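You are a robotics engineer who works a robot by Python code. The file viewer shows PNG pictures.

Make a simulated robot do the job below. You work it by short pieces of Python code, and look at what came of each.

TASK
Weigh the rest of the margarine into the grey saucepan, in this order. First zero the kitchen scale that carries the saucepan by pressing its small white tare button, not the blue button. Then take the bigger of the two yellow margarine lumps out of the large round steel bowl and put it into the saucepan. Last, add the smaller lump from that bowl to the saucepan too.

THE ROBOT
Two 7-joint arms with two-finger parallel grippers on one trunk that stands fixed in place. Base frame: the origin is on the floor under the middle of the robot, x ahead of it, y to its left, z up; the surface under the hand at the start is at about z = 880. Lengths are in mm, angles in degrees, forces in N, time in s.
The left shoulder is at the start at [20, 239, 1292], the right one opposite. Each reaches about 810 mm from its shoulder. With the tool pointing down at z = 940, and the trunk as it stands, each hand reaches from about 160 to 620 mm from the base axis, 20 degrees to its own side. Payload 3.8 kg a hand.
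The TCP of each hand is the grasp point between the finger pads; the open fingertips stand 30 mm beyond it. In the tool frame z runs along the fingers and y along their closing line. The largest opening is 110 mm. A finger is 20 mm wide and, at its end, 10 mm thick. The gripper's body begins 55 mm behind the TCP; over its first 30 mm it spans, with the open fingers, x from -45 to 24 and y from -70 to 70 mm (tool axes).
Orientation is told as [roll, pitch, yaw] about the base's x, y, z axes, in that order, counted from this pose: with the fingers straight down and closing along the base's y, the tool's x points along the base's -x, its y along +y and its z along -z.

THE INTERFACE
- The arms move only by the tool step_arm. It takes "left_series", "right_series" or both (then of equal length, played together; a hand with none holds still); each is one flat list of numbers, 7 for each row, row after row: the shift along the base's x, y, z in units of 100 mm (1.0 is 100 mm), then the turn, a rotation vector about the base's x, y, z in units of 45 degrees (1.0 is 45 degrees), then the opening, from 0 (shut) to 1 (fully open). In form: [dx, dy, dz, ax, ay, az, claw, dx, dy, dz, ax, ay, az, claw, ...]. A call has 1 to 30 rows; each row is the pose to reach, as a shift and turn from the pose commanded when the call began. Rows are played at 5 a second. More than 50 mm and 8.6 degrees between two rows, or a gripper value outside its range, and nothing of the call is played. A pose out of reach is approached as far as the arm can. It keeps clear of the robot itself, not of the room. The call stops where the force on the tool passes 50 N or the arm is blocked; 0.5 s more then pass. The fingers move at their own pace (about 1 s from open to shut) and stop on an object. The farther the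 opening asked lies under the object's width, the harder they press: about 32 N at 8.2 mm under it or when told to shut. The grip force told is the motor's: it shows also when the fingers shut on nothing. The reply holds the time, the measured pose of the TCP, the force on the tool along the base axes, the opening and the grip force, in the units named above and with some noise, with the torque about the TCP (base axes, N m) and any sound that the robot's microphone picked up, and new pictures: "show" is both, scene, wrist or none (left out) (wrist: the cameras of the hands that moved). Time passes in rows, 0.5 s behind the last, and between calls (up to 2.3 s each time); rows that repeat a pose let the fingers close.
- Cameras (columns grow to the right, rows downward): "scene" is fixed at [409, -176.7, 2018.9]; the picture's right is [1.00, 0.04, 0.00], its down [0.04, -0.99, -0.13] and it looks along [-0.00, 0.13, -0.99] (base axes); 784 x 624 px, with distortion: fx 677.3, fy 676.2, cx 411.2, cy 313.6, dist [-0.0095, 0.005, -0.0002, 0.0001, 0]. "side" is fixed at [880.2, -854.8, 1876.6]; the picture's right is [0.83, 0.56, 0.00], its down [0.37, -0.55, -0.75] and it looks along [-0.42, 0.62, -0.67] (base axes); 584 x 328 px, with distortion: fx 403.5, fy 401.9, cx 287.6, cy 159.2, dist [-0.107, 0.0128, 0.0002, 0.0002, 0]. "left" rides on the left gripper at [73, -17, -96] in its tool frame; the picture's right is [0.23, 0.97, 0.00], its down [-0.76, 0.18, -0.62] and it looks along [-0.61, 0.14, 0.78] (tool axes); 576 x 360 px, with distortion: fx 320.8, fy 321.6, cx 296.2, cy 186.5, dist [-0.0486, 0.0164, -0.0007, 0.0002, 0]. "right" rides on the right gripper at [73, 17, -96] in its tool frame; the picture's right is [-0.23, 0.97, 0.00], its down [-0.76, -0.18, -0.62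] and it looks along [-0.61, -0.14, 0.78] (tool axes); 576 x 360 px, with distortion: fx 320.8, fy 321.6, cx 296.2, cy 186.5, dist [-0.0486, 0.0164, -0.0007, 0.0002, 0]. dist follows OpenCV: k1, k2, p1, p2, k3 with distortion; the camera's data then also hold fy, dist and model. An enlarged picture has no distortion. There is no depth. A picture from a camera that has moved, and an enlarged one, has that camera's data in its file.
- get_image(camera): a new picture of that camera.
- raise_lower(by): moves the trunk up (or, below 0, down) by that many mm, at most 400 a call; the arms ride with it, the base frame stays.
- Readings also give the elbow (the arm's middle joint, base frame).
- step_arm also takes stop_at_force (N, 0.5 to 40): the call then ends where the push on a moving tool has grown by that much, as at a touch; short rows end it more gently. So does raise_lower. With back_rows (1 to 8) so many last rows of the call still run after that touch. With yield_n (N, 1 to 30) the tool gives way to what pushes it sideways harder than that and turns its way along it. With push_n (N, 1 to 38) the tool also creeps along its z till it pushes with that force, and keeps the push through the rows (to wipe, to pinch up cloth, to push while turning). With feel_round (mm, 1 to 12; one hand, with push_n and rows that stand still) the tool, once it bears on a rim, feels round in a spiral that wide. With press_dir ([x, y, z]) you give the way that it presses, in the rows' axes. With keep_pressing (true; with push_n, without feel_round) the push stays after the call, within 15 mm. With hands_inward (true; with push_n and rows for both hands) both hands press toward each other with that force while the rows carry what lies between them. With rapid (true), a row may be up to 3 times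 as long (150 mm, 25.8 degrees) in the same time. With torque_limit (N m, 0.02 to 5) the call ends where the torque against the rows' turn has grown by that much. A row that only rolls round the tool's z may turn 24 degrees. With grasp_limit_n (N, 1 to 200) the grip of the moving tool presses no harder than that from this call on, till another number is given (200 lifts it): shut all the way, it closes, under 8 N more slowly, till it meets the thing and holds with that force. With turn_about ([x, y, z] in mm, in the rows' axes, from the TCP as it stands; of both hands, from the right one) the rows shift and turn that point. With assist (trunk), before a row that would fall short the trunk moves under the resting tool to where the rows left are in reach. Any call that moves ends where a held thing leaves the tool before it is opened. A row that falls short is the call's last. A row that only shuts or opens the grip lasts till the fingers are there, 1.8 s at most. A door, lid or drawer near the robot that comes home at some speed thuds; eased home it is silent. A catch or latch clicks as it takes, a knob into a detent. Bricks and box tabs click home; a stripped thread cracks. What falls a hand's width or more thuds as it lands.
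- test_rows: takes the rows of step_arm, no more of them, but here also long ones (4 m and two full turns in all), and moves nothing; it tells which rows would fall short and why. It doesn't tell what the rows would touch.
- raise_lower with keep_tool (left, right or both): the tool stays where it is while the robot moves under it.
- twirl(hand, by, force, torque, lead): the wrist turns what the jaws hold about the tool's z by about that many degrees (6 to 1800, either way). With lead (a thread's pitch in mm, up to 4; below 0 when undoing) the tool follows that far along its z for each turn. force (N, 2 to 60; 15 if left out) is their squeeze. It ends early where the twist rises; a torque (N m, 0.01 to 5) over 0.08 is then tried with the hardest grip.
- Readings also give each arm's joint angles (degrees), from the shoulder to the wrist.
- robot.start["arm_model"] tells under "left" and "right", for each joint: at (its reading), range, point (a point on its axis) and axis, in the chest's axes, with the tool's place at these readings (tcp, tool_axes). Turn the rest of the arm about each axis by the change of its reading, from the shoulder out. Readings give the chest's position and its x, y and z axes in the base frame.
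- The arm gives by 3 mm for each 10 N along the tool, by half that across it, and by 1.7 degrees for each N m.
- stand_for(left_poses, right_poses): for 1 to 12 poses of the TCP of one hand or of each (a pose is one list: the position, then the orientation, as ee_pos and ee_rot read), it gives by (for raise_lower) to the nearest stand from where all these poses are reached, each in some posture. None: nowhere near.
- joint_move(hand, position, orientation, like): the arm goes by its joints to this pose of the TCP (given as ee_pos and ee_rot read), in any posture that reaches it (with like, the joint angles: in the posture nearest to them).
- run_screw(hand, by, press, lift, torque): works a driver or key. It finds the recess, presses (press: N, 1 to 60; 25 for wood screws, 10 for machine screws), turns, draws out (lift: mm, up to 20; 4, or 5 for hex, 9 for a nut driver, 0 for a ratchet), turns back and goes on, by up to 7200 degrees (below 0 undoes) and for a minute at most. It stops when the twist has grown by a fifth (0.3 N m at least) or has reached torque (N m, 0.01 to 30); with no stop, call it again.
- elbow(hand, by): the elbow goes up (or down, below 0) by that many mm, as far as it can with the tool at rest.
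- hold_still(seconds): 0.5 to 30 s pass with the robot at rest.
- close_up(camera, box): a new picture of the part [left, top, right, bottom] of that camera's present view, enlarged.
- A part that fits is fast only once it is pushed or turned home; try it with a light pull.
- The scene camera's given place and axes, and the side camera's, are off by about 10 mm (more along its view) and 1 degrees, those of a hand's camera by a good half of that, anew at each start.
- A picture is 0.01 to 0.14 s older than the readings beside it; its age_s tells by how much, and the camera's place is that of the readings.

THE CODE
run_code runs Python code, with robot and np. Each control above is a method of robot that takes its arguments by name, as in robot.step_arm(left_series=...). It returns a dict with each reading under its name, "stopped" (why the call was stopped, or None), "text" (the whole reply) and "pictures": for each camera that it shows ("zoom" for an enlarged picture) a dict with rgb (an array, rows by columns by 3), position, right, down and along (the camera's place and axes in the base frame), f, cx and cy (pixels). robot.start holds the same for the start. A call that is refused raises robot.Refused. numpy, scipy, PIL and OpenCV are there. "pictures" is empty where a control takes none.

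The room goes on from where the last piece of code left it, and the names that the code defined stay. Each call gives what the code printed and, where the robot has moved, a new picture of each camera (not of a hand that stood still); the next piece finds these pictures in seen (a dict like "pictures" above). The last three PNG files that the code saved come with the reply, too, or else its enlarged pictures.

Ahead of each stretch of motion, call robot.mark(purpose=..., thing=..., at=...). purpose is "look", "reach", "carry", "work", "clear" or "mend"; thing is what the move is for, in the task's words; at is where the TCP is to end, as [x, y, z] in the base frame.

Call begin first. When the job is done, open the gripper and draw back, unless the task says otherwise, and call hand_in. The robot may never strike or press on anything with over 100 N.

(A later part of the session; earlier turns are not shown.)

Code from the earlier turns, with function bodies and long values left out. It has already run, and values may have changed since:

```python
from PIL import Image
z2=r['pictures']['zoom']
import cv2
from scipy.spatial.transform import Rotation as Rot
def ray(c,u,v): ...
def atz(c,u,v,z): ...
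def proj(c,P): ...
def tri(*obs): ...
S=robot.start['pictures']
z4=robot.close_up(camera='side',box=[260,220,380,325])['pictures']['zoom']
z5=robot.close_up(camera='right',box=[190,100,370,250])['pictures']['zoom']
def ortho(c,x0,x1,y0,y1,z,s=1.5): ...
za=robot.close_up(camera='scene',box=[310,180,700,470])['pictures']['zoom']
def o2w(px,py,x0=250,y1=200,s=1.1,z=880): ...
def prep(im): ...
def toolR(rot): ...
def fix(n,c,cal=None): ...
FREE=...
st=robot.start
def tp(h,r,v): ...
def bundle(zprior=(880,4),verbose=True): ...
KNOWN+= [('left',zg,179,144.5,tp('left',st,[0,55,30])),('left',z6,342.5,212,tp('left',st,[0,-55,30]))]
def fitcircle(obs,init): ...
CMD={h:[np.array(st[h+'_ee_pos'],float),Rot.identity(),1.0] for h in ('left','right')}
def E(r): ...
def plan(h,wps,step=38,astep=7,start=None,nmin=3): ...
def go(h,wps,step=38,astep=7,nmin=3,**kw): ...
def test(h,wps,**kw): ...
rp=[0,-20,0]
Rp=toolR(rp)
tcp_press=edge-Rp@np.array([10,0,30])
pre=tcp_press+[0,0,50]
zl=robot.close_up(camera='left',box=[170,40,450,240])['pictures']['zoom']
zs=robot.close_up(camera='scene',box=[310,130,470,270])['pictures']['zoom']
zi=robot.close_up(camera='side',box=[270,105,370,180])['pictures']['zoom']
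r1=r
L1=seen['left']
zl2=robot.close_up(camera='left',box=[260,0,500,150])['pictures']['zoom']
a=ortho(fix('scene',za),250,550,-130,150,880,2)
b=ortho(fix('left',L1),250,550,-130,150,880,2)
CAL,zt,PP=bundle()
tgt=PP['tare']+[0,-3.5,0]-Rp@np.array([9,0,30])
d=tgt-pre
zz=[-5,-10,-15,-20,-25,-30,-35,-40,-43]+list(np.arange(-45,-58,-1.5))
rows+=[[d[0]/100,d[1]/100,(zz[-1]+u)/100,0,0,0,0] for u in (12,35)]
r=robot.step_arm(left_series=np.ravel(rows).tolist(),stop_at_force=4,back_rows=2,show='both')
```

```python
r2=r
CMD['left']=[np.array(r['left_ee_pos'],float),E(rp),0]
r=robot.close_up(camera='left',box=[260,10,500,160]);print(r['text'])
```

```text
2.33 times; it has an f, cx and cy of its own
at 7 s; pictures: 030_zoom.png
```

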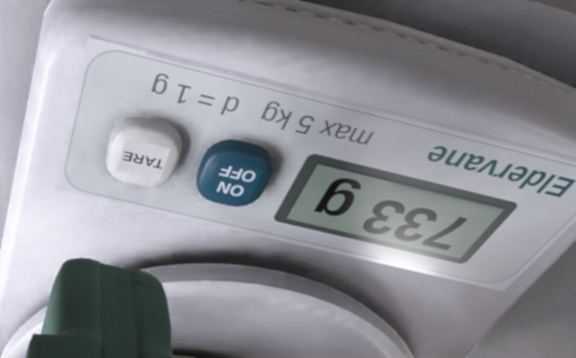

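```python
r=robot.hold_still(seconds=1.0);print(r['text'])
r=robot.close_up(camera='left',box=[260,10,500,160])
```

```text
clock: 8.5
left_ee_pos: [287.9, 109.1, 969.6]
left_ee_rot: [-0.2, -20.2, 0.3]
left_contact_force: [0.6, -0.2, 0.8]
left_mean force: [0.05, 0.16, -0.09]
left_torque: [-0.03, -0.01, 0.0]
left_grip_width: 0.1
left_grasp_force: 25.2
left_joint angles: [76.9, 33.2, -112.1, 137.9, -138.5, 86.6, -67.8]
left_elbow: [295.1, 392.5, 1216.4]
right_ee_pos: [362.5, -214.9, 1293.0]
right_ee_rot: [0.0, 0.0, 0.0]
right_contact_force: [-0.7, -0.1, 0.3]
right_mean force: [0.26, 0.15, -0.11]
right_torque: [0.03, 0.07, 0.0]
right_grip_width: 109.9
right_grasp_force: 0.1
right_joint angles: [102.4, 47.6, -68.9, 112.6, -69.2, 113.9, -109.0]
right_elbow: [249.3, -455.3, 1355.1]
trunk travel left (down, up): [-389.0, 181.0]
chest position: [-0.4, 0.9, 1292.3]
chest axes: [[1.0, 0.0, 0.0], [0.0, 1.0, 0.0], [0.0, 0.0, 1.0]]
at 8 s; pictures: scene, side, 032_zoom.png
```

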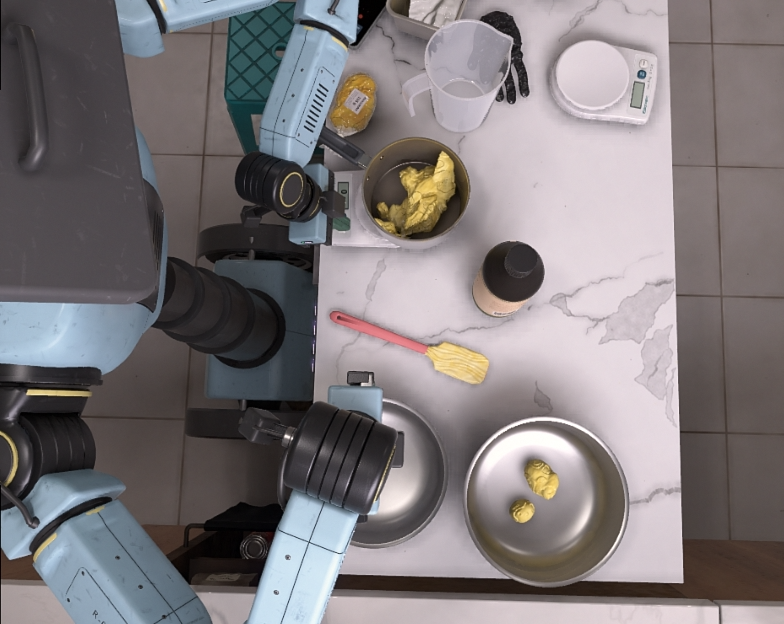

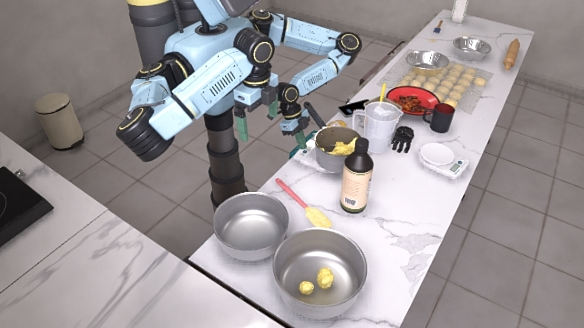

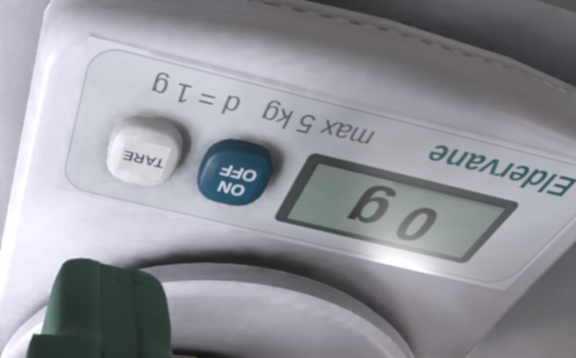

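```python
print('bowl',fitcircle([('scene',z2,[(119,310),(385,37),(655,315),(390,588)]),('side',z4,[(147,140),(290,23),(434,150),(295,268)]),('right',z5,[(102,205),(275,69),(458,210),(285,342)])],[620,-320,990,125]))
print('pan',fitcircle([('scene',zs,[(264,270),(510,31),(752,265),(510,503),(330,110),(330,432)]),('side',zi,[(268,146),(358,92),(355,217),(440,112)])],[400,170,1000,85]))
Zs,Zi=fix('scene',zs),fix('side',zi)
for n,a,b in [('peak',(625,93),(448,140)),('knob',(475,175),(375,163)),('ridge',(505,300),(388,195)),('rivet',(356,125),(344,115)),('rivet2',(294,220),(303,128)),('wallbit',(324,400),(274,166))]:
    print(n,tri((Zs,*a),(Zi,*b)))
print('floor',atz(Zs,390,250,922),atz(Zs,312,300,922),atz(Zs,500,145,922),atz(Zs,706,330,922))
print([atz(fix('side',S['side']),384,85,z).round() for z in (1000,1050,1100,1150)])
def TY(yaw,tx=0,ty=0): return Rot.from_rotvec(np.radians([tx,ty,0]))*E([0,0,yaw])
lw=[([292,125,1090],[0,-15,0],0.1),([310,250,1180],[0,-8,0],.6),([320,390,1220],[0,0,0],1)]
ql=plan('left',lw)
def pad(q,n): return np.vstack([q]+[q[-1:]]*(n-len(q)))
for rr in (TY(0),TY(0,10,-5),TY(-30,10,0),TY(30,10,0),TY(55,8,0),TY(55,0,0)):
    qr=plan('right',[([400,0,1150],rr,.4),([385,175,1080],rr,.4),([385,175,960],rr,.4)])
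    print(robot.test_rows(left_series=pad(ql,len(qr)).ravel().tolist(),right_series=qr.ravel().tolist())['text'])
Z2=fix('scene',robot.close_up(camera='scene',box=[480,440,600,545])['pictures']['zoom'])
hsv=cv2.cvtColor(Z2['rgb'],cv2.COLOR_RGB2HSV);m=((hsv[...,1]>80)&(hsv[...,2]>105)&(hsv[...,0]>15)&(hsv[...,0]<35)).astype(np.uint8)
LUMP=[]
for c in sorted(cv2.findContours(m,cv2.RETR_EXTERNAL,cv2.CHAIN_APPROX_NONE)[0],key=cv2.contourArea)[::-1][:2]:
    W=np.array([atz(Z2,*p[0],897)[:2] for p in c],np.float32);LUMP.append(W);M=cv2.moments(W)
    print(M['m10']/M['m00'],M['m01']/M['m00'],{a:round(float(np.ptp(W@[np.cos(np.radians(a)),np.sin(np.radians(a))])),1) for a in range(0,180,15)})
```

```text
bowl (array([ 612.5, -309. ,  985.6,  121.8]), np.float64(1.0))
pan (array([ 410.8,  152.9, 1001.7,   82.4]), np.float64(1.3))
peak (array([449.2, 219.5, 988.3]), [0.9, 0.9])
knob (array([396.5, 200.4, 953.3]), [2.1, 2.1])
ridge (array([417.5, 160.6, 954.3]), [9.0, 9.0])
rivet (array([356.8, 209.2, 981. ]), [0.4, 0.4])
rivet2 (array([336.6, 174.7, 980.5]), [0.8, 0.8])
wallbit (array([349. , 107.5, 990.6]), [0.1, 0.1])
floor [367.27495391 183.38542874 922.        ] [339.21962603 163.74410043 922.        ] [406.74325167 224.43401653 922.        ] [483.80801749 155.92048232 922.        ]
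[array([ 392.,  591., 1000.]), array([ 419.,  509., 1050.]), array([ 447.,  426., 1100.]), array([ 475.,  343., 1150.])]
every row is in reach
every row is in reach
every row is in reach
every row is in reach
every row is in reach
every row is in reach
623.3442486894256 -288.4835612249833 {0: 55.9, 15: 51.9, 30: 48.5, 45: 47.4, 60: 49.3, 75: 55.4, 90: 61.8, 105: 64.4, 120: 63.9, 135: 62.5, 150: 59.3, 165: 57.2}
594.5669373012742 -340.40543583476864 {0: 34.5, 15: 37.0, 30: 38.8, 45: 38.7, 60: 38.5, 75: 36.6, 90: 34.1, 105: 31.4, 120: 27.2, 135: 25.8, 150: 28.6, 165: 31.9}
at 8 s; pictures: scene, side, 040_zoom.png
```

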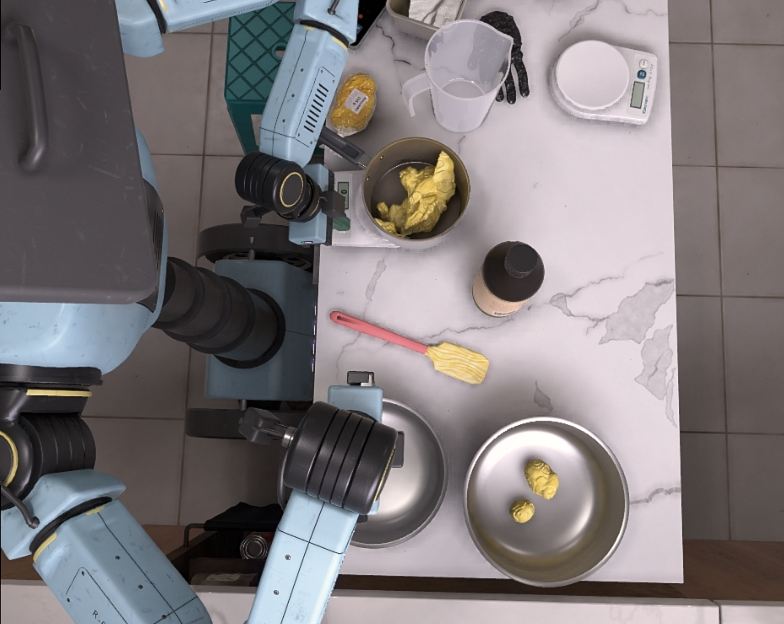

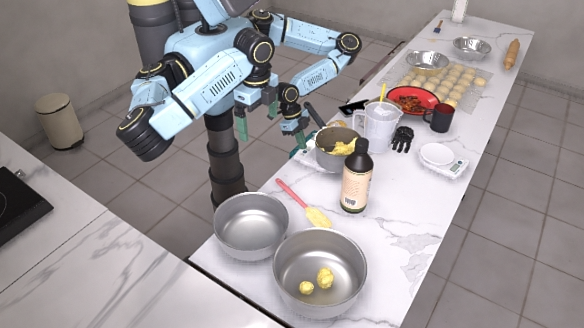

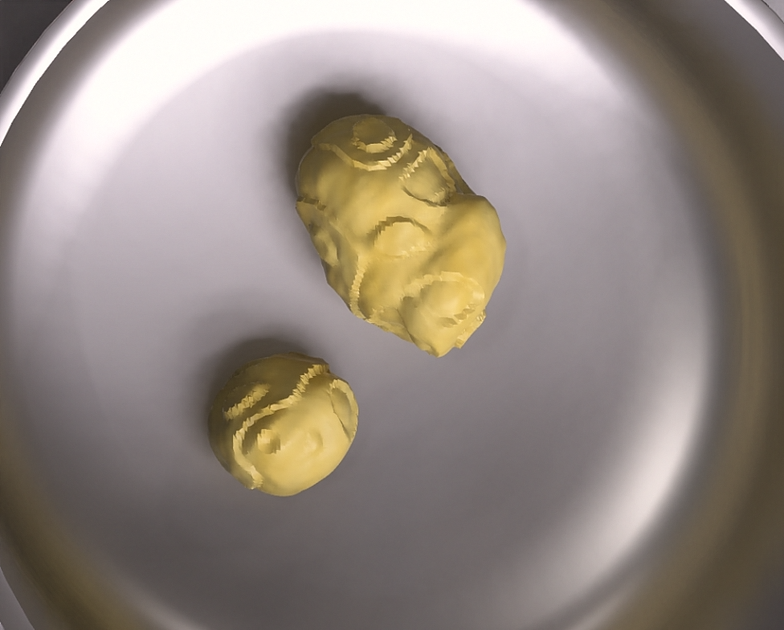

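```python
lw=[([290,122,1090],[0,-18,0],0.1),([305,250,1200],[0,-14,0],.6),([320,390,1250],[0,-10,0],1)]
t=robot.test_rows(left_series=plan('left',lw).ravel().tolist())['text'];print(t)
assert 'every row is in reach' in t
robot.mark(purpose='clear',thing='small white tare button',at=lw[-1][0])
r=go('left',lw)
hov=[621,-286,1000]
robot.mark(purpose='reach',thing='bigger margarine lump',at=hov)
r=robot.raise_lower(by=-70);print(r['text'])
for h in CMD: CMD[h][0][2]=r[h+'_ee_pos'][2]
rw=[([570,-275,1100],[0,0,-52],.62),(hov,[0,0,-63],.58)]
t=robot.test_rows(right_series=plan('right',rw+[([621,-286,912],[0,0,-63],.58)]).ravel().tolist())['text'];print(t)
assert 'every row is in reach' in t
r3=go('right',rw,show='both')
```

```text
left hand would fall short: row 4, 5, 6, 7, 8, 9, 10, 11, 12 (row 4: joint 4 at its end (1 is at the shoulder); short by 11.0 mm and 0.0 degrees; another posture of the arm reaches the last pose; with assist the robot looks for a place from which the rows are in reach)
Traceback (most recent call last):
  File "code14", line 4, in <module>
    assert 'every row is in reach' in t
           ^^^^^^^^^^^^^^^^^^^^^^^^^^^^
AssertionError
at 8 s; pictures: scene, side
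```

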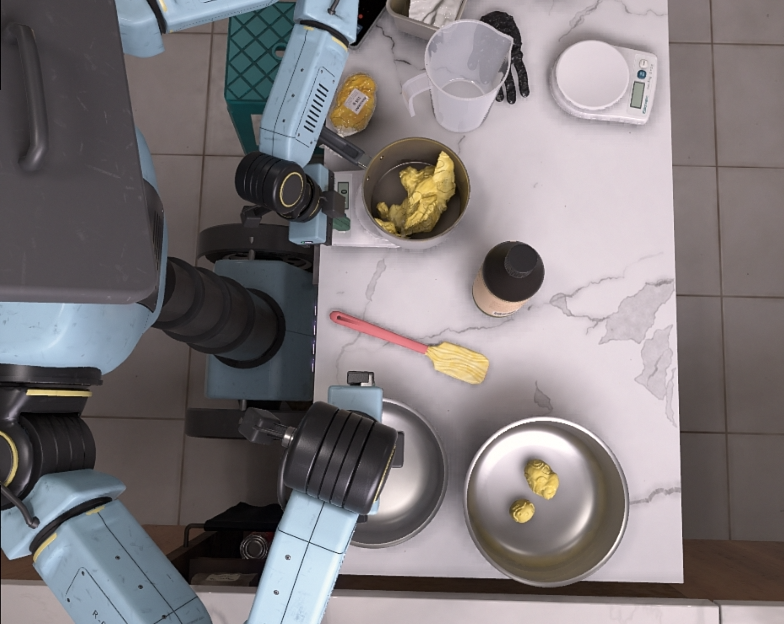

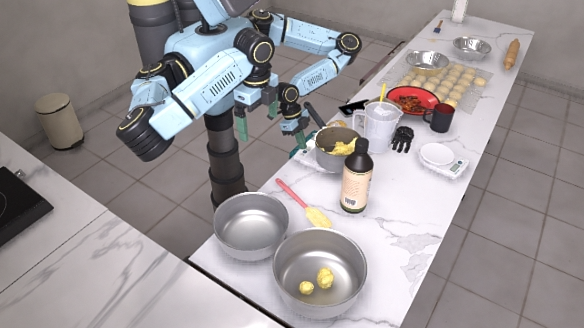

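```python
lw=[([298,125,1090],[0,-13,0],0.1),([318,250,1195],[0,-5,0],.6),([325,390,1250],[0,0,0],1)]
t=robot.test_rows(left_series=plan('left',lw).ravel().tolist())['text'];print(t)
assert 'every row is in reach' in t
robot.mark(purpose='clear',thing='small white tare button',at=lw[-1][0])
r=go('left',lw)
hov=[621,-286,1000]
robot.mark(purpose='reach',thing='bigger margarine lump',at=hov)
r=robot.raise_lower(by=-70);print(r['text'])
for h in CMD: CMD[h][0][2]=r[h+'_ee_pos'][2]
rw=[([570,-275,1100],[0,0,-52],.62),(hov,[0,0,-63],.58)]
t=robot.test_rows(right_series=plan('right',rw+[([621,-286,912],[0,0,-63],.58)]).ravel().tolist())['text'];print(t)
assert 'every row is in reach' in t
r3=go('right',rw,show='both')
```

```text
every row is in reach
16 rows
clock: 12.1
left_ee_pos: [325.6, 391.3, 1252.2]
left_ee_rot: [0.0, 0.0, 0.0]
left_contact_force: [0.0, -0.8, 0.8]
left_torque: [0.01, -0.02, 0.0]
left_grip_width: 108.3
left_grasp_force: 0.1
left_joint angles: [105.7, 79.4, -78.7, 117.4, -74.2, 112.2, -138.6]
left_elbow: [102.4, 551.7, 1321.7]
right_ee_pos: [362.5, -214.8, 1293.0]
right_ee_rot: [0.0, 0.0, 0.0]
right_contact_force: [-0.2, -0.7, -1.2]
right_torque: [-0.02, -0.02, 0.0]
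right_grip_width: 109.9
right_grasp_force: 0.0
right_joint angles: [102.3, 47.7, -68.9, 112.7, -69.2, 113.8, -109.0]
right_elbow: [249.5, -461.4, 1354.0]
left joints allow a turn about the tool's z of: [30.0, -310.0]
trunk travel left (down, up): [-389.0, 181.0]
chest position: [0.0, 0.1, 1291.1]
chest axes: [[1.0, 0.0, 0.0], [0.0, 1.0, 0.0], [0.0, 0.0, 1.0]]
clock: 13.5
left_ee_pos: [325.9, 392.1, 1182.8]
left_ee_rot: [0.0, -0.1, 0.0]
left_contact_force: [-0.2, 0.5, -0.4]
left_torque: [0.0, -0.02, 0.01]
left_grip_width: 108.3
left_grasp_force: 0.0
left_joint angles: [109.5, 79.4, -82.4, 117.4, -73.6, 111.8, -138.6]
left_elbow: [101.3, 547.4, 1254.2]
right_ee_pos: [363.9, -214.1, 1223.4]
right_ee_rot: [0.0, 0.0, 0.0]
right_contact_force: [0.2, -0.4, 0.2]
right_torque: [0.01, 0.02, 0.02]
right_grip_width: 109.9
right_grasp_force: 0.0
right_joint angles: [102.7, 47.6, -69.1, 112.5, -69.0, 113.9, -109.1]
right_elbow: [248.7, -459.7, 1284.6]
trunk travel left (down, up): [-319.0, 251.0]
chest position: [0.0, -0.5, 1221.3]
chest axes: [[1.0, 0.0, 0.0001], [0.0, 1.0, 0.0001], [-0.0001, -0.0001, 1.0]]
every row is in reach
16 rows
clock: 17.0
left_ee_pos: [325.9, 392.0, 1182.3]
left_ee_rot: [0.0, -0.1, 0.0]
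left_contact_force: [0.4, -0.1, -0.8]
left_torque: [0.0, -0.01, 0.01]
left_grip_width: 108.3
left_grasp_force: 0.2
left_joint angles: [109.4, 79.5, -82.5, 117.5, -73.7, 111.7, -138.6]
left_elbow: [101.3, 547.4, 1254.2]
right_ee_pos: [621.3, -285.6, 999.5]
right_ee_rot: [-0.2, 0.1, -62.7]
right_contact_force: [0.6, 0.3, 0.3]
right_torque: [0.0, 0.02, -0.02]
right_grip_width: 65.3
right_grasp_force: 0.1
right_joint angles: [89.2, 22.7, -97.0, 38.5, -84.6, 85.1, -101.8]
right_elbow: [328.1, -337.1, 1212.8]
right joints allow a turn about the tool's z of: [270.0, -70.0]
trunk travel left (down, up): [-319.0, 251.0]
chest position: [0.1, -0.6, 1221.7]
chest axes: [[1.0, 0.0, 0.0001], [0.0, 1.0, 0.0002], [-0.0001, -0.0002, 1.0]]
at 17 s; pictures: scene, right, left, side
```

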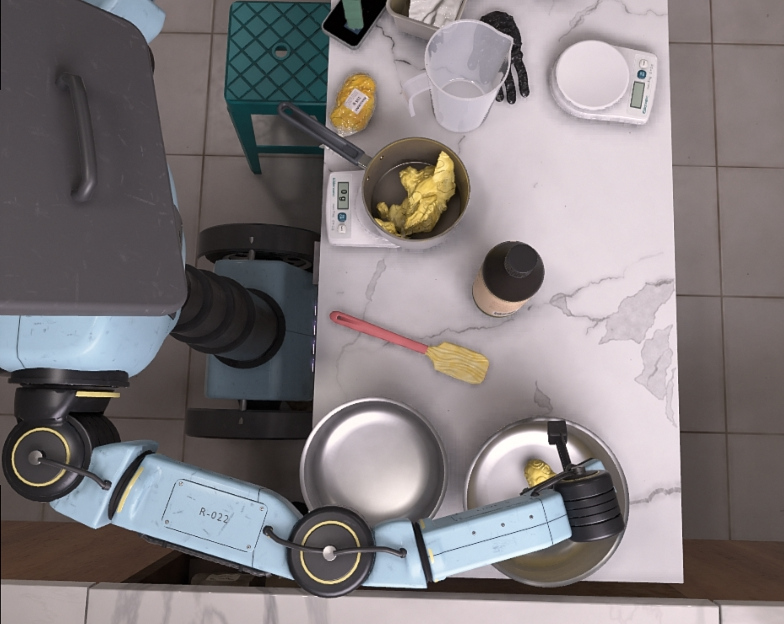

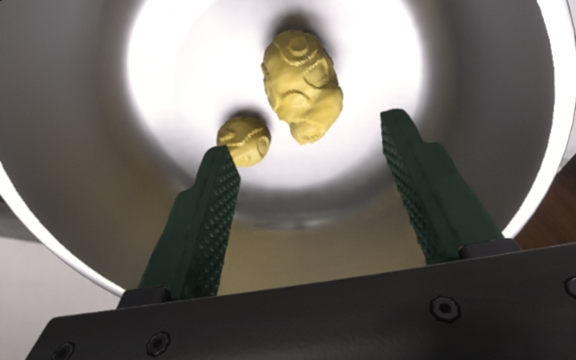

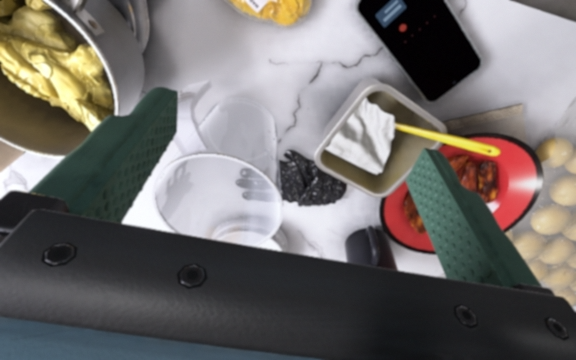

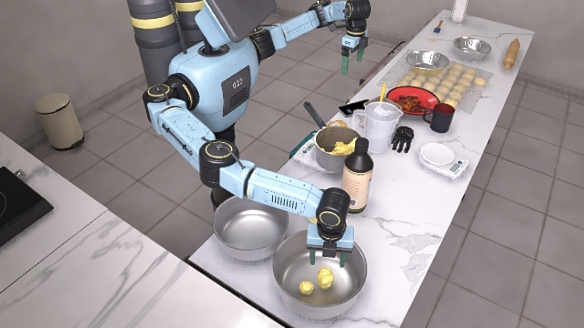

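```python
R3=seen['right']
zr=robot.close_up(camera='right',box=[180,15,440,177])['pictures']['zoom']
zj=robot.close_up(camera='side',box=[275,240,372,300])['pictures']['zoom']
w=r3['right_grip_width']/2
print(proj(fix('right',zr),[tp('right',r3,[10,-w,30]),tp('right',r3,[-10,-w,30]),tp('right',r3,[10,w,30]),tp('right',r3,[-10,w,30]),[622,-287,899],PP['small']]))
print(proj(fix('side',zj),[tp('right',r3,[-10,-w,30]),tp('right',r3,[-10,w,30]),[622,-287,899],PP['small']]))
Image.fromarray(zr['rgb']).resize((1152,716),Image.BICUBIC).save('o.png');Image.fromarray(zj['rgb']).resize((1168,654),Image.BICUBIC).save('p.png');print(zr['rgb'].shape,zj['rgb'].shape)
```

```text
[[106.44016165 277.03368938]
 [138.18529881 351.99936382]
 [421.52282949 211.00318895]
 [429.37967712 296.10794088]
 [268.73950078 164.72632348]
 [144.79853388 280.63519511]]
[[242.59911675 133.11383201]
 [374.5198215  146.59718025]
 [300.63420657 203.85399649]
 [199.55050483 256.08837006]]
(358, 576, 3) (327, 584, 3)
at 17 s; pictures: o.png, p.png
```

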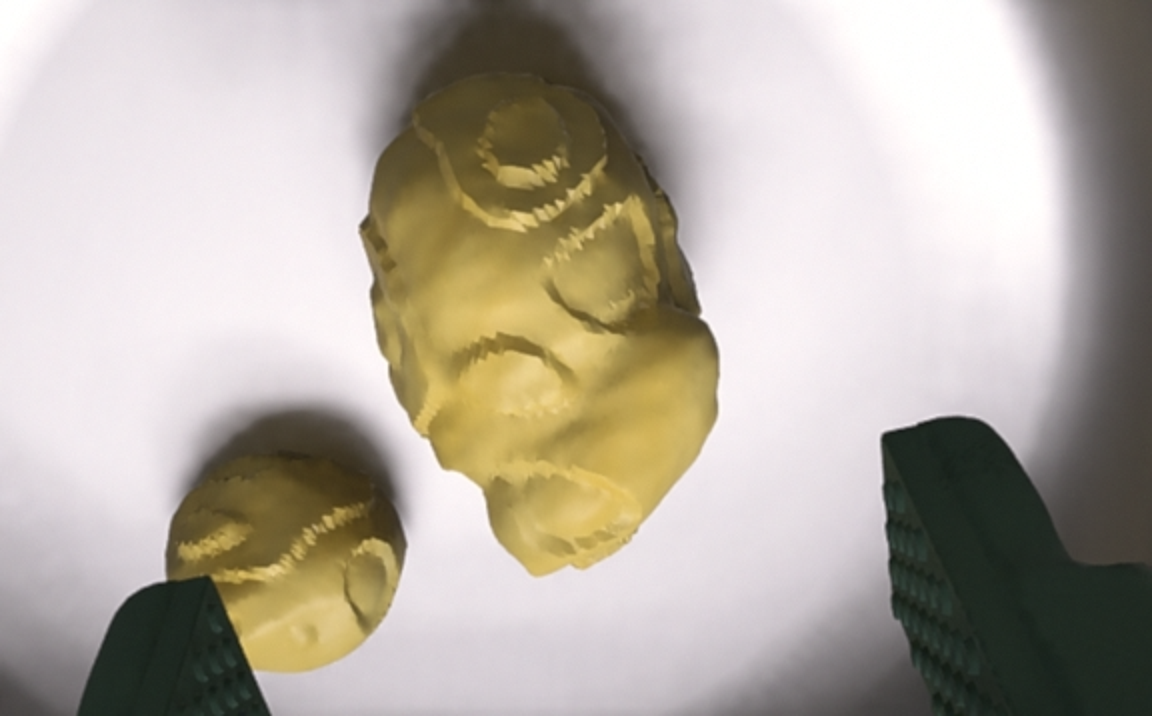

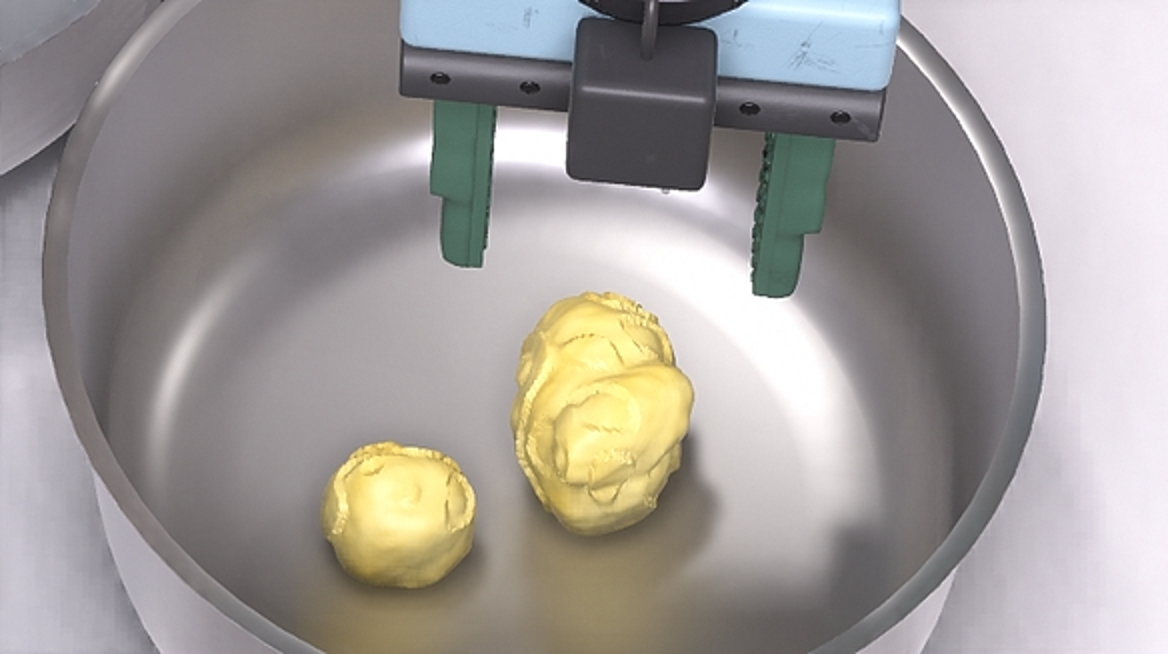

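```python
gp=[621.5,-286.5,916]
robot.mark(purpose='reach',thing='bigger margarine lump',at=gp)
r=go('right',[(gp,[0,0,-63],.58)],step=20)
assert abs(r['right_contact_force'][2])<4
r=robot.step_arm(right_series=[0,0,0,0,0,0,0],grasp_limit_n=8,show='both');print(r['text']);CMD['right'][2]=0;r4=r
```

```text
7 rows
clock: 18.7
left_ee_pos: [325.2, 391.4, 1181.7]
left_ee_rot: [0.0, 0.0, 0.0]
left_contact_force: [-0.1, -0.5, -0.7]
left_torque: [0.03, 0.02, 0.01]
left_grip_width: 108.3
left_grasp_force: 0.1
left_joint angles: [109.4, 79.5, -82.5, 117.5, -73.7, 111.7, -138.6]
left_elbow: [101.3, 547.4, 1254.2]
right_ee_pos: [623.1, -284.9, 915.2]
right_ee_rot: [-0.1, 0.1, -63.2]
right_contact_force: [1.0, -0.4, 0.6]
right_torque: [-0.02, -0.01, 0.04]
right_grip_width: 65.3
right_grasp_force: 0.2
right_joint angles: [80.7, 17.9, -97.1, 28.6, -85.4, 77.6, -106.1]
right_elbow: [331.6, -309.8, 1165.6]
right joints allow a turn about the tool's z of: [280.0, -60.0]
trunk travel left (down, up): [-319.0, 251.0]
chest position: [0.3, -0.4, 1221.7]
chest axes: [[1.0, 0.0, -0.0001], [0.0, 1.0, 0.0], [0.0001, 0.0, 1.0]]
clock: 20.7
left_ee_pos: [325.2, 391.5, 1181.7]
left_ee_rot: [0.0, 0.0, 0.0]
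left_contact_force: [0.8, -0.2, 0.0]
left_mean force: [0.19, -0.03, -0.04]
left_torque: [0.0, -0.01, 0.02]
left_grip_width: 108.3
left_grasp_force: 0.1
left_joint angles: [109.4, 79.5, -82.5, 117.5, -73.7, 111.7, -138.6]
left_elbow: [101.3, 547.4, 1254.2]
right_ee_pos: [623.1, -284.9, 915.3]
right_ee_rot: [-0.1, 0.1, -63.2]
right_contact_force: [0.5, 0.0, 0.1]
right_mean force: [0.16, -0.15, -0.15]
right_torque: [-0.03, -0.01, -0.02]
right_grip_width: 40.9
right_grasp_force: 5.4
right_joint angles: [80.8, 17.9, -97.1, 28.6, -85.4, 77.6, -106.0]
right_elbow: [331.6, -309.8, 1165.6]
right joints allow a turn about the tool's z of: [280.0, -60.0]
trunk travel left (down, up): [-319.0, 251.0]
chest position: [0.2, -0.4, 1221.7]
chest axes: [[1.0, 0.0, 0.0], [0.0, 1.0, 0.0], [0.0, 0.0, 1.0]]
at 21 s; pictures: scene, right, side
```

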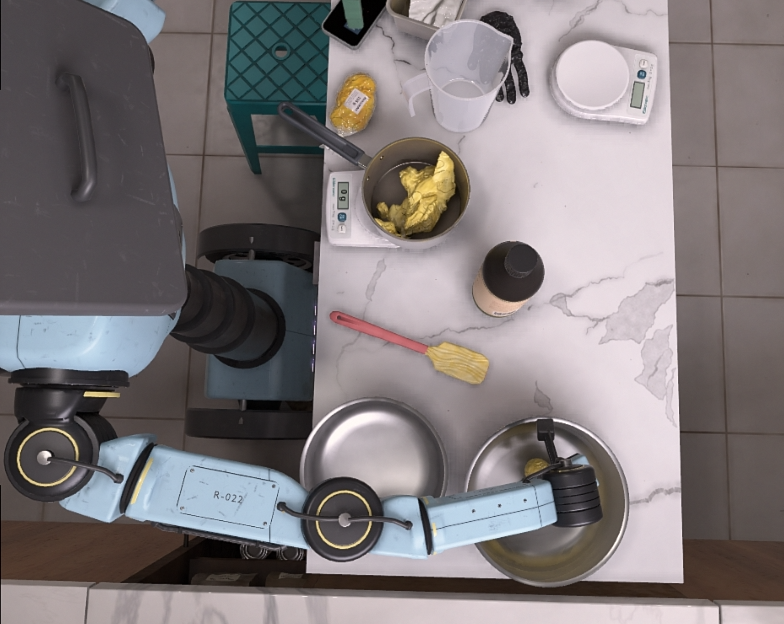

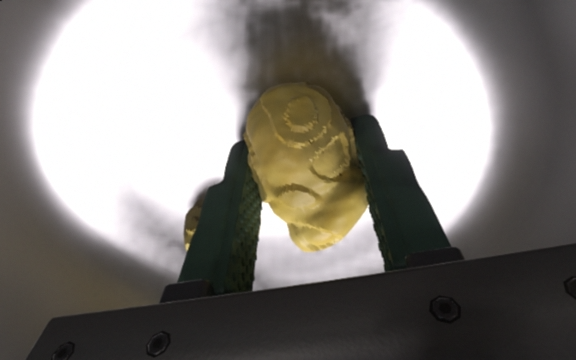

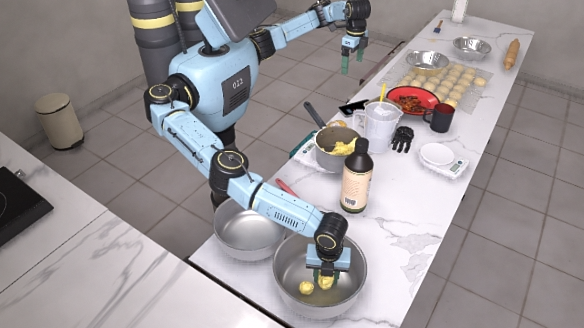

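```python
zp=robot.close_up(camera='scene',box=[352,135,482,245])['pictures']['zoom']
zq=robot.close_up(camera='left',box=[0,0,230,144])['pictures']['zoom']
zk=robot.close_up(camera='side',box=[295,115,392,172])['pictures']['zoom']
ims=[ortho(fix(n,c),325,500,65,240,950,3.2) for n,c in (('scene',zp),('left',zq),('left',S['left']),('side',zk))]
for im in ims:
    for x in range(340,500,20):
        cv2.line(im,(int((x-325)*3.2),0),(int((x-325)*3.2),12),(255,0,0));cv2.putText(im,str(x),(int((x-325)*3.2)-12,24),0,.4,(255,0,0))
        for y in range(80,240,20): cv2.circle(im,(int((x-325)*3.2),int((240-y)*3.2)),1,(255,0,0),-1)
    for y in range(80,240,20): cv2.putText(im,str(y),(0,int((240-y)*3.2)+4),0,.4,(255,0,0))
Image.fromarray(np.vstack([np.hstack(ims[:2]),np.hstack(ims[2:])])).save('o.png')
Image.fromarray(zq['rgb']).resize((1152,720),Image.BICUBIC).save('p.png');Image.fromarray(zk['rgb']).resize((1168,654),Image.BICUBIC).save('q.png')
```

```text
at 21 s; pictures: o.png, p.png, q.png
```

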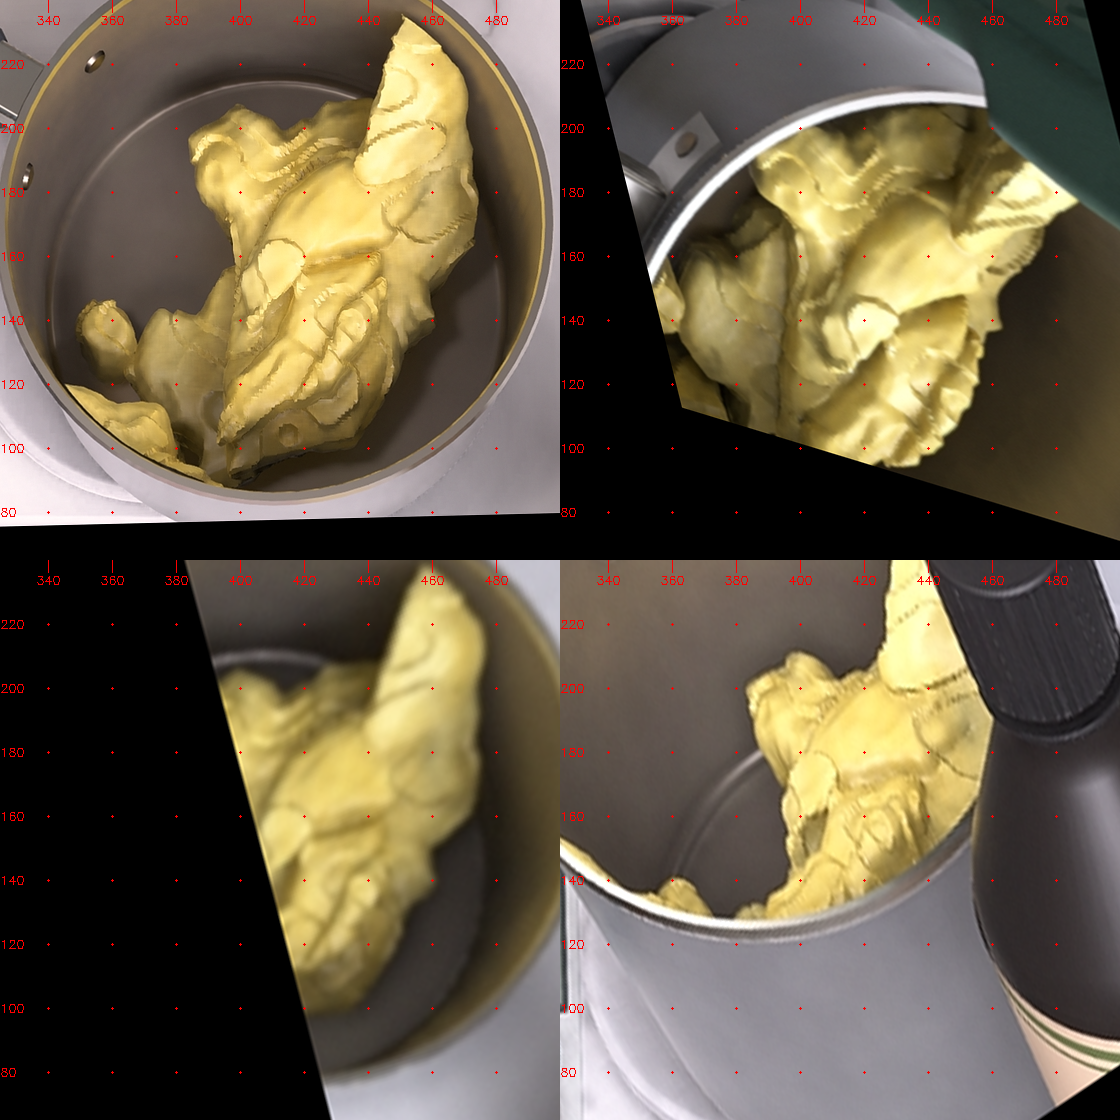

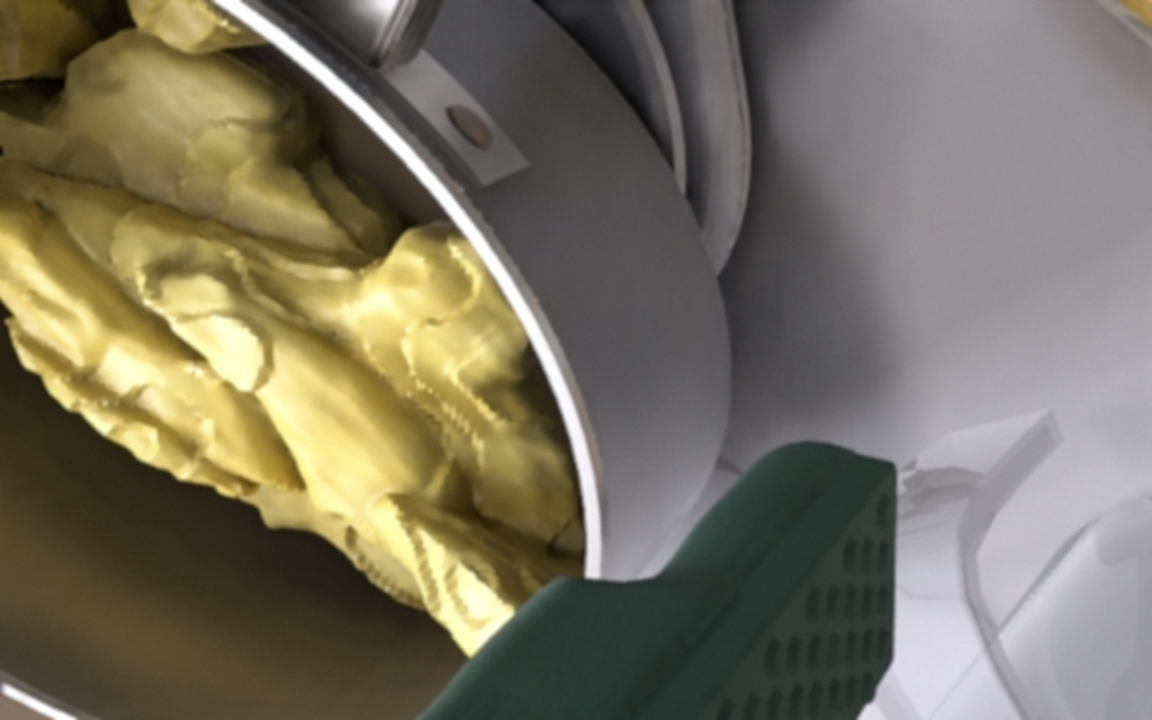

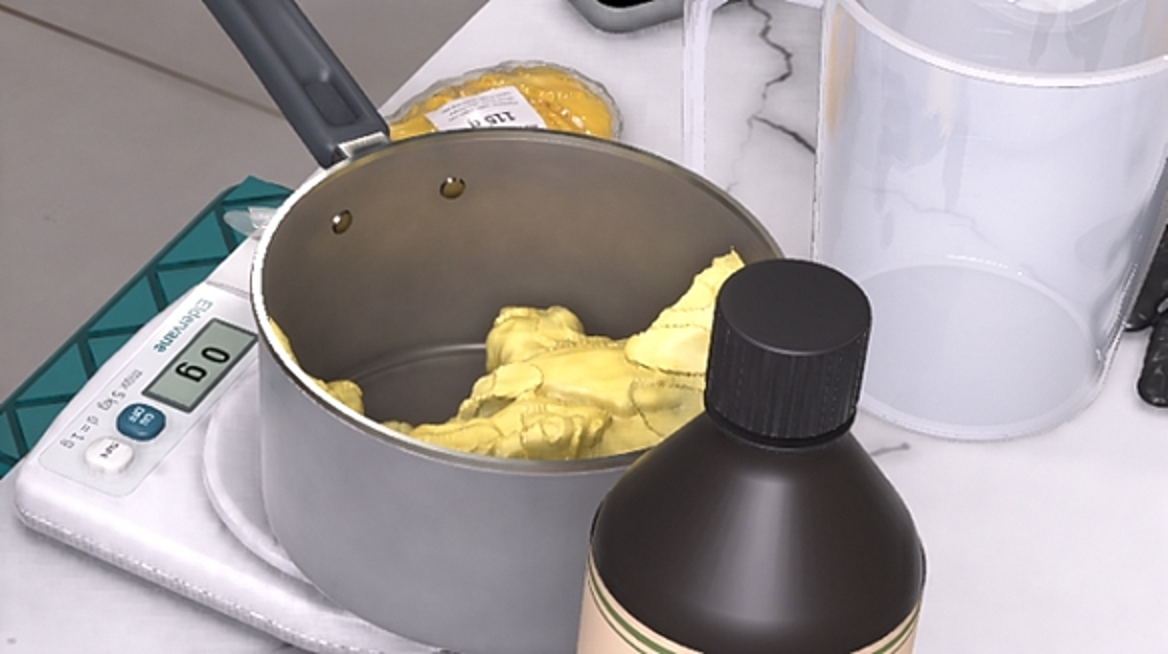

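```python
def short(r,h='right'):
    print({k:r[k] for k in r if k.startswith(h+'_') or k in('clock','stopped')}); print([l for l in r['text'].split('\n') if not l.startswith(('left','right','chest','trunk','clock'))])
def go(h,wps,step=38,astep=7,nmin=3,**kw):
    q=plan(h,wps,step,astep,nmin=nmin)
    t=robot.test_rows(**{h+'_series':q.ravel().tolist()})['text']; assert 'every row is in reach' in t,t
    r=robot.step_arm(**{h+'_series':q.ravel().tolist()},**kw)
    if r['stopped']: CMD[h]=[np.array(r[h+'_ee_pos'],float),E(r[h+'_ee_rot']),wps[-1][2]]
    else: CMD[h]=[np.array(wps[-1][0],float),E(wps[-1][1]),wps[-1][2]]
    print(len(q),'rows');short(r,h);return r
CMD['right'][0]=np.array(r4['right_ee_pos'],float)
robot.mark(purpose='carry',thing='bigger margarine lump',at=[375,162,980])
r5=go('right',[([620,-285,1000],[0,0,-62],0),([580,-255,1065],[0,0,-53],0),([440,-110,1085],[0,0,-25],0),([385,40,1085],[0,0,-5],0),([376,150,1072],[0,0,4],0),([375,162,1048],[0,0,5],0)],step=36,show='both')
zs2=robot.close_up(camera='scene',box=[310,130,490,280])['pictures']['zoom']
zk2=robot.close_up(camera='side',box=[280,100,390,175])['pictures']['zoom']
```

```text
24 rows
{'stopped': None, 'clock': 25.9, 'right_ee_pos': [374.6, 160.7, 1049.2], 'right_ee_rot': [0.2, 0.1, 5.0], 'right_contact_force': [0.0, -0.1, 0.0], 'right_torque': [-0.03, 0.0, 0.0], 'right_grip_width': 39.5, 'right_grasp_force': 6.3, 'right_joint angles': [95.9, -13.5, -93.6, 72.8, -82.9, 86.7, -99.0], 'right_elbow': [326.9, -134.1, 1254.1]}
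[]
at 26 s; pictures: scene, right, side, 060_zoom.png, 061_zoom.png
```

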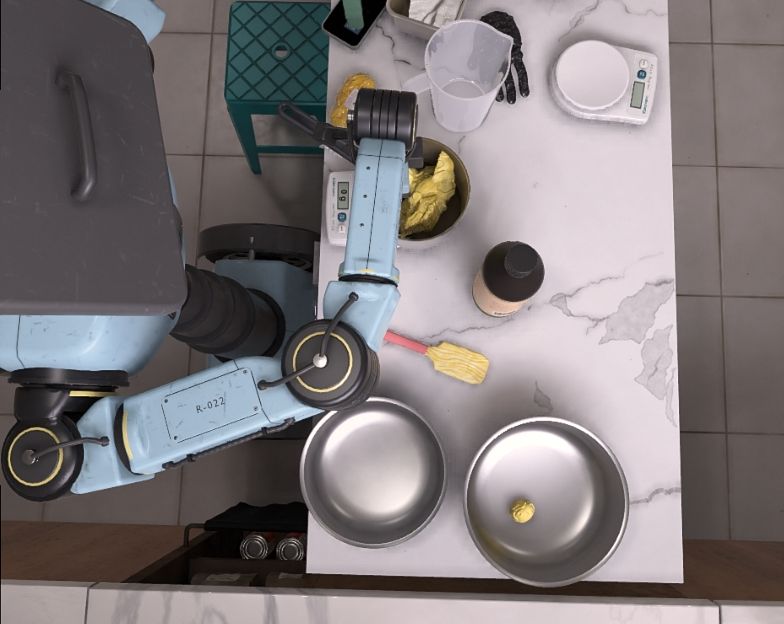

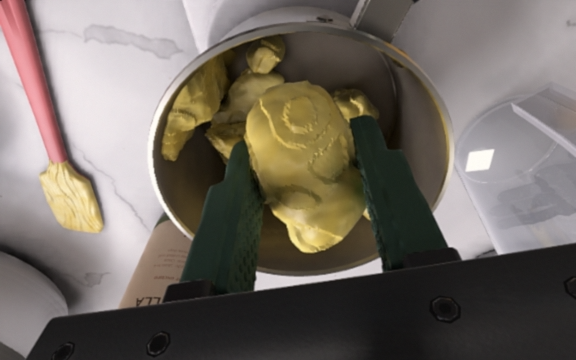

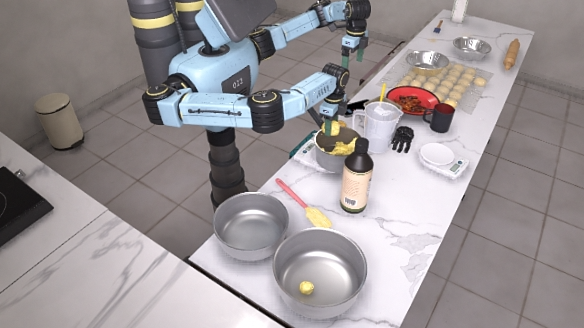

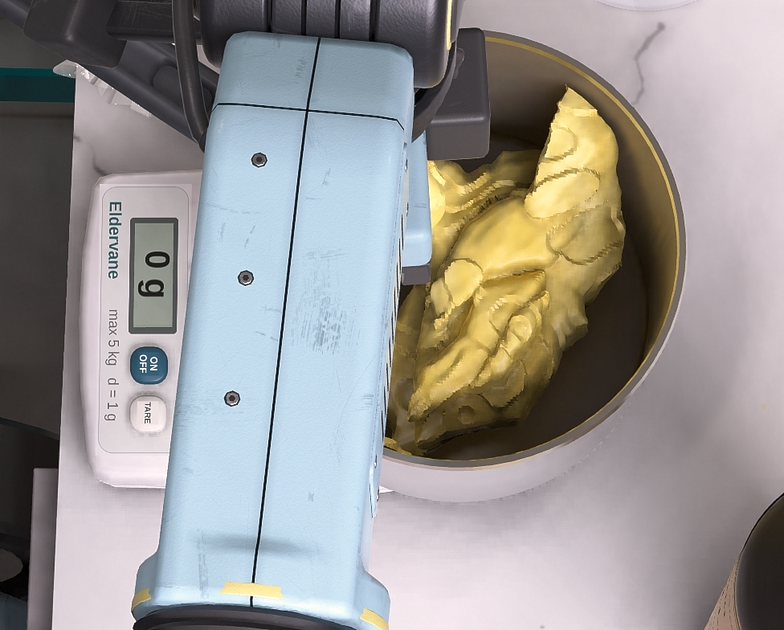

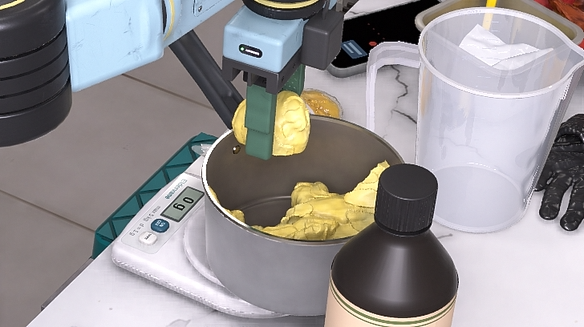

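```python
zz=list(np.arange(-5,-51,-5))+list(np.arange(-52.5,-88,-2.5))
rows=[[-0.01,0.01,z/100,0,0,0,0] for z in zz]
r6=robot.step_arm(right_series=np.ravel(rows).tolist(),stop_at_force=2,show='both');short(r6)
zs2=robot.close_up(camera='scene',box=[310,130,490,280])['pictures']['zoom']
zk2=robot.close_up(camera='side',box=[280,100,390,175])['pictures']['zoom']
zq2=robot.close_up(camera='left',box=[0,0,230,144])['pictures']['zoom']
```

```text
{'stopped': "stopped in row 20 (right hand): the force on the tool changed by as much as was asked; the commanded pose now lies on the row's line, as far along as the tool got", 'clock': 30.4, 'right_ee_pos': [373.0, 161.6, 978.7], 'right_ee_rot': [0.2, 0.1, 4.9], 'right_contact_force': [-1.0, 0.2, 0.0], 'right_torque': [-0.04, -0.02, 0.02], 'right_grip_width': 39.6, 'right_grasp_force': 6.1, 'right_joint angles': [89.4, -14.3, -99.3, 72.3, -87.6, 80.9, -98.5], 'right_elbow': [323.5, -136.0, 1214.7]}
["stopped in row 20 (right hand): the force on the tool changed by as much as was asked; the commanded pose now lies on the row's line, as far along as the tool got"]
at 30 s; pictures: scene, right, side, 064_zoom.png, 065_zoom.png, 066_zoom.png
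```

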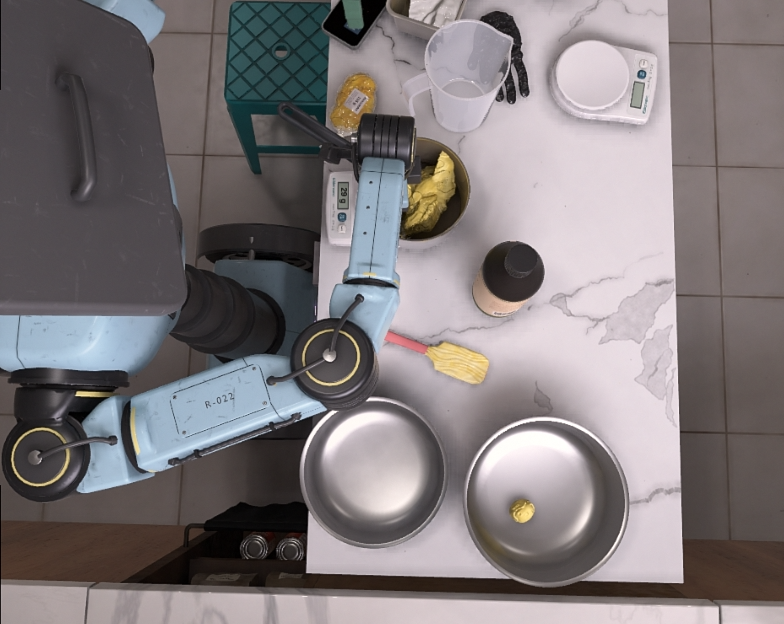

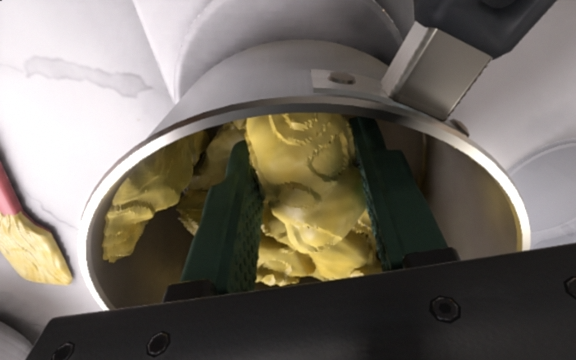

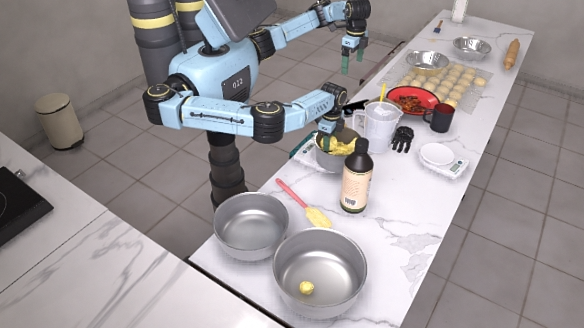

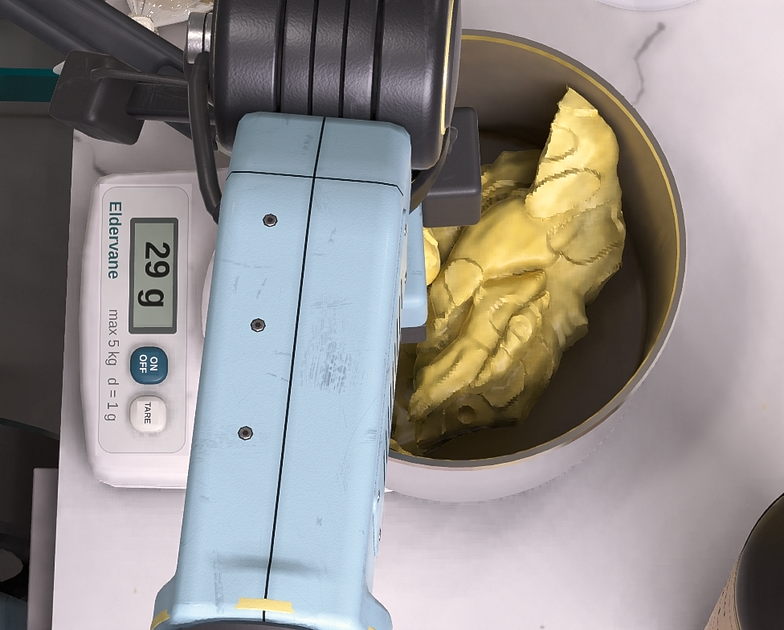

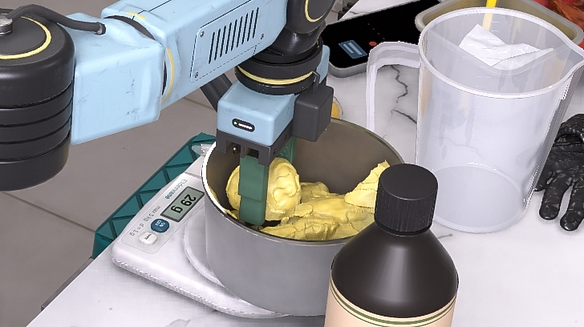

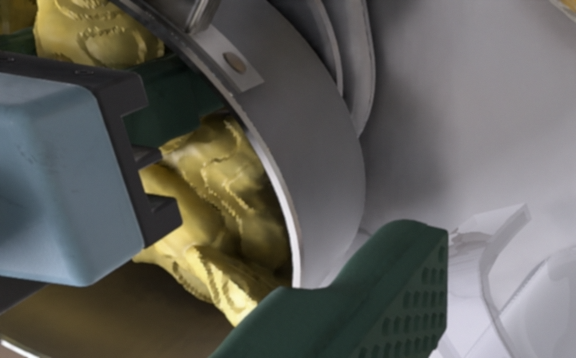

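```python
p=np.array(r6['right_ee_pos'],float)
robot.mark(purpose='clear',thing='bigger margarine lump',at=(p+[0,0,80]).tolist())
g=.475
rows=[[0,0,0,0,0,0,g]]+[[0,0,z/100,0,0,0,g] for z in (3,12,28,50,70,80)]
r7=robot.step_arm(right_series=np.ravel(rows).tolist(),show='both');short(r7)
CMD['right']=[np.array(r7['right_ee_pos'],float),E([0,0,5]),g]
zs2=robot.close_up(camera='scene',box=[310,130,490,280])['pictures']['zoom']
zk2=robot.close_up(camera='side',box=[280,100,390,175])['pictures']['zoom']
Z3=robot.close_up(camera='scene',box=[480,440,600,545])['pictures']['zoom']
```

```text
{'stopped': None, 'clock': 32.4, 'right_ee_pos': [372.7, 162.9, 1057.7], 'right_ee_rot': [0.2, 0.1, 4.9], 'right_contact_force': [0.2, -0.3, 0.6], 'right_torque': [0.0, -0.01, -0.01], 'right_grip_width': 52.5, 'right_grasp_force': 0.0, 'right_joint angles': [96.7, -13.8, -92.8, 72.8, -82.4, 87.6, -98.7], 'right_elbow': [325.0, -132.5, 1254.6]}
[]
at 32 s; pictures: scene, right, side, 069_zoom.png, 070_zoom.png, 071_zoom.png
```

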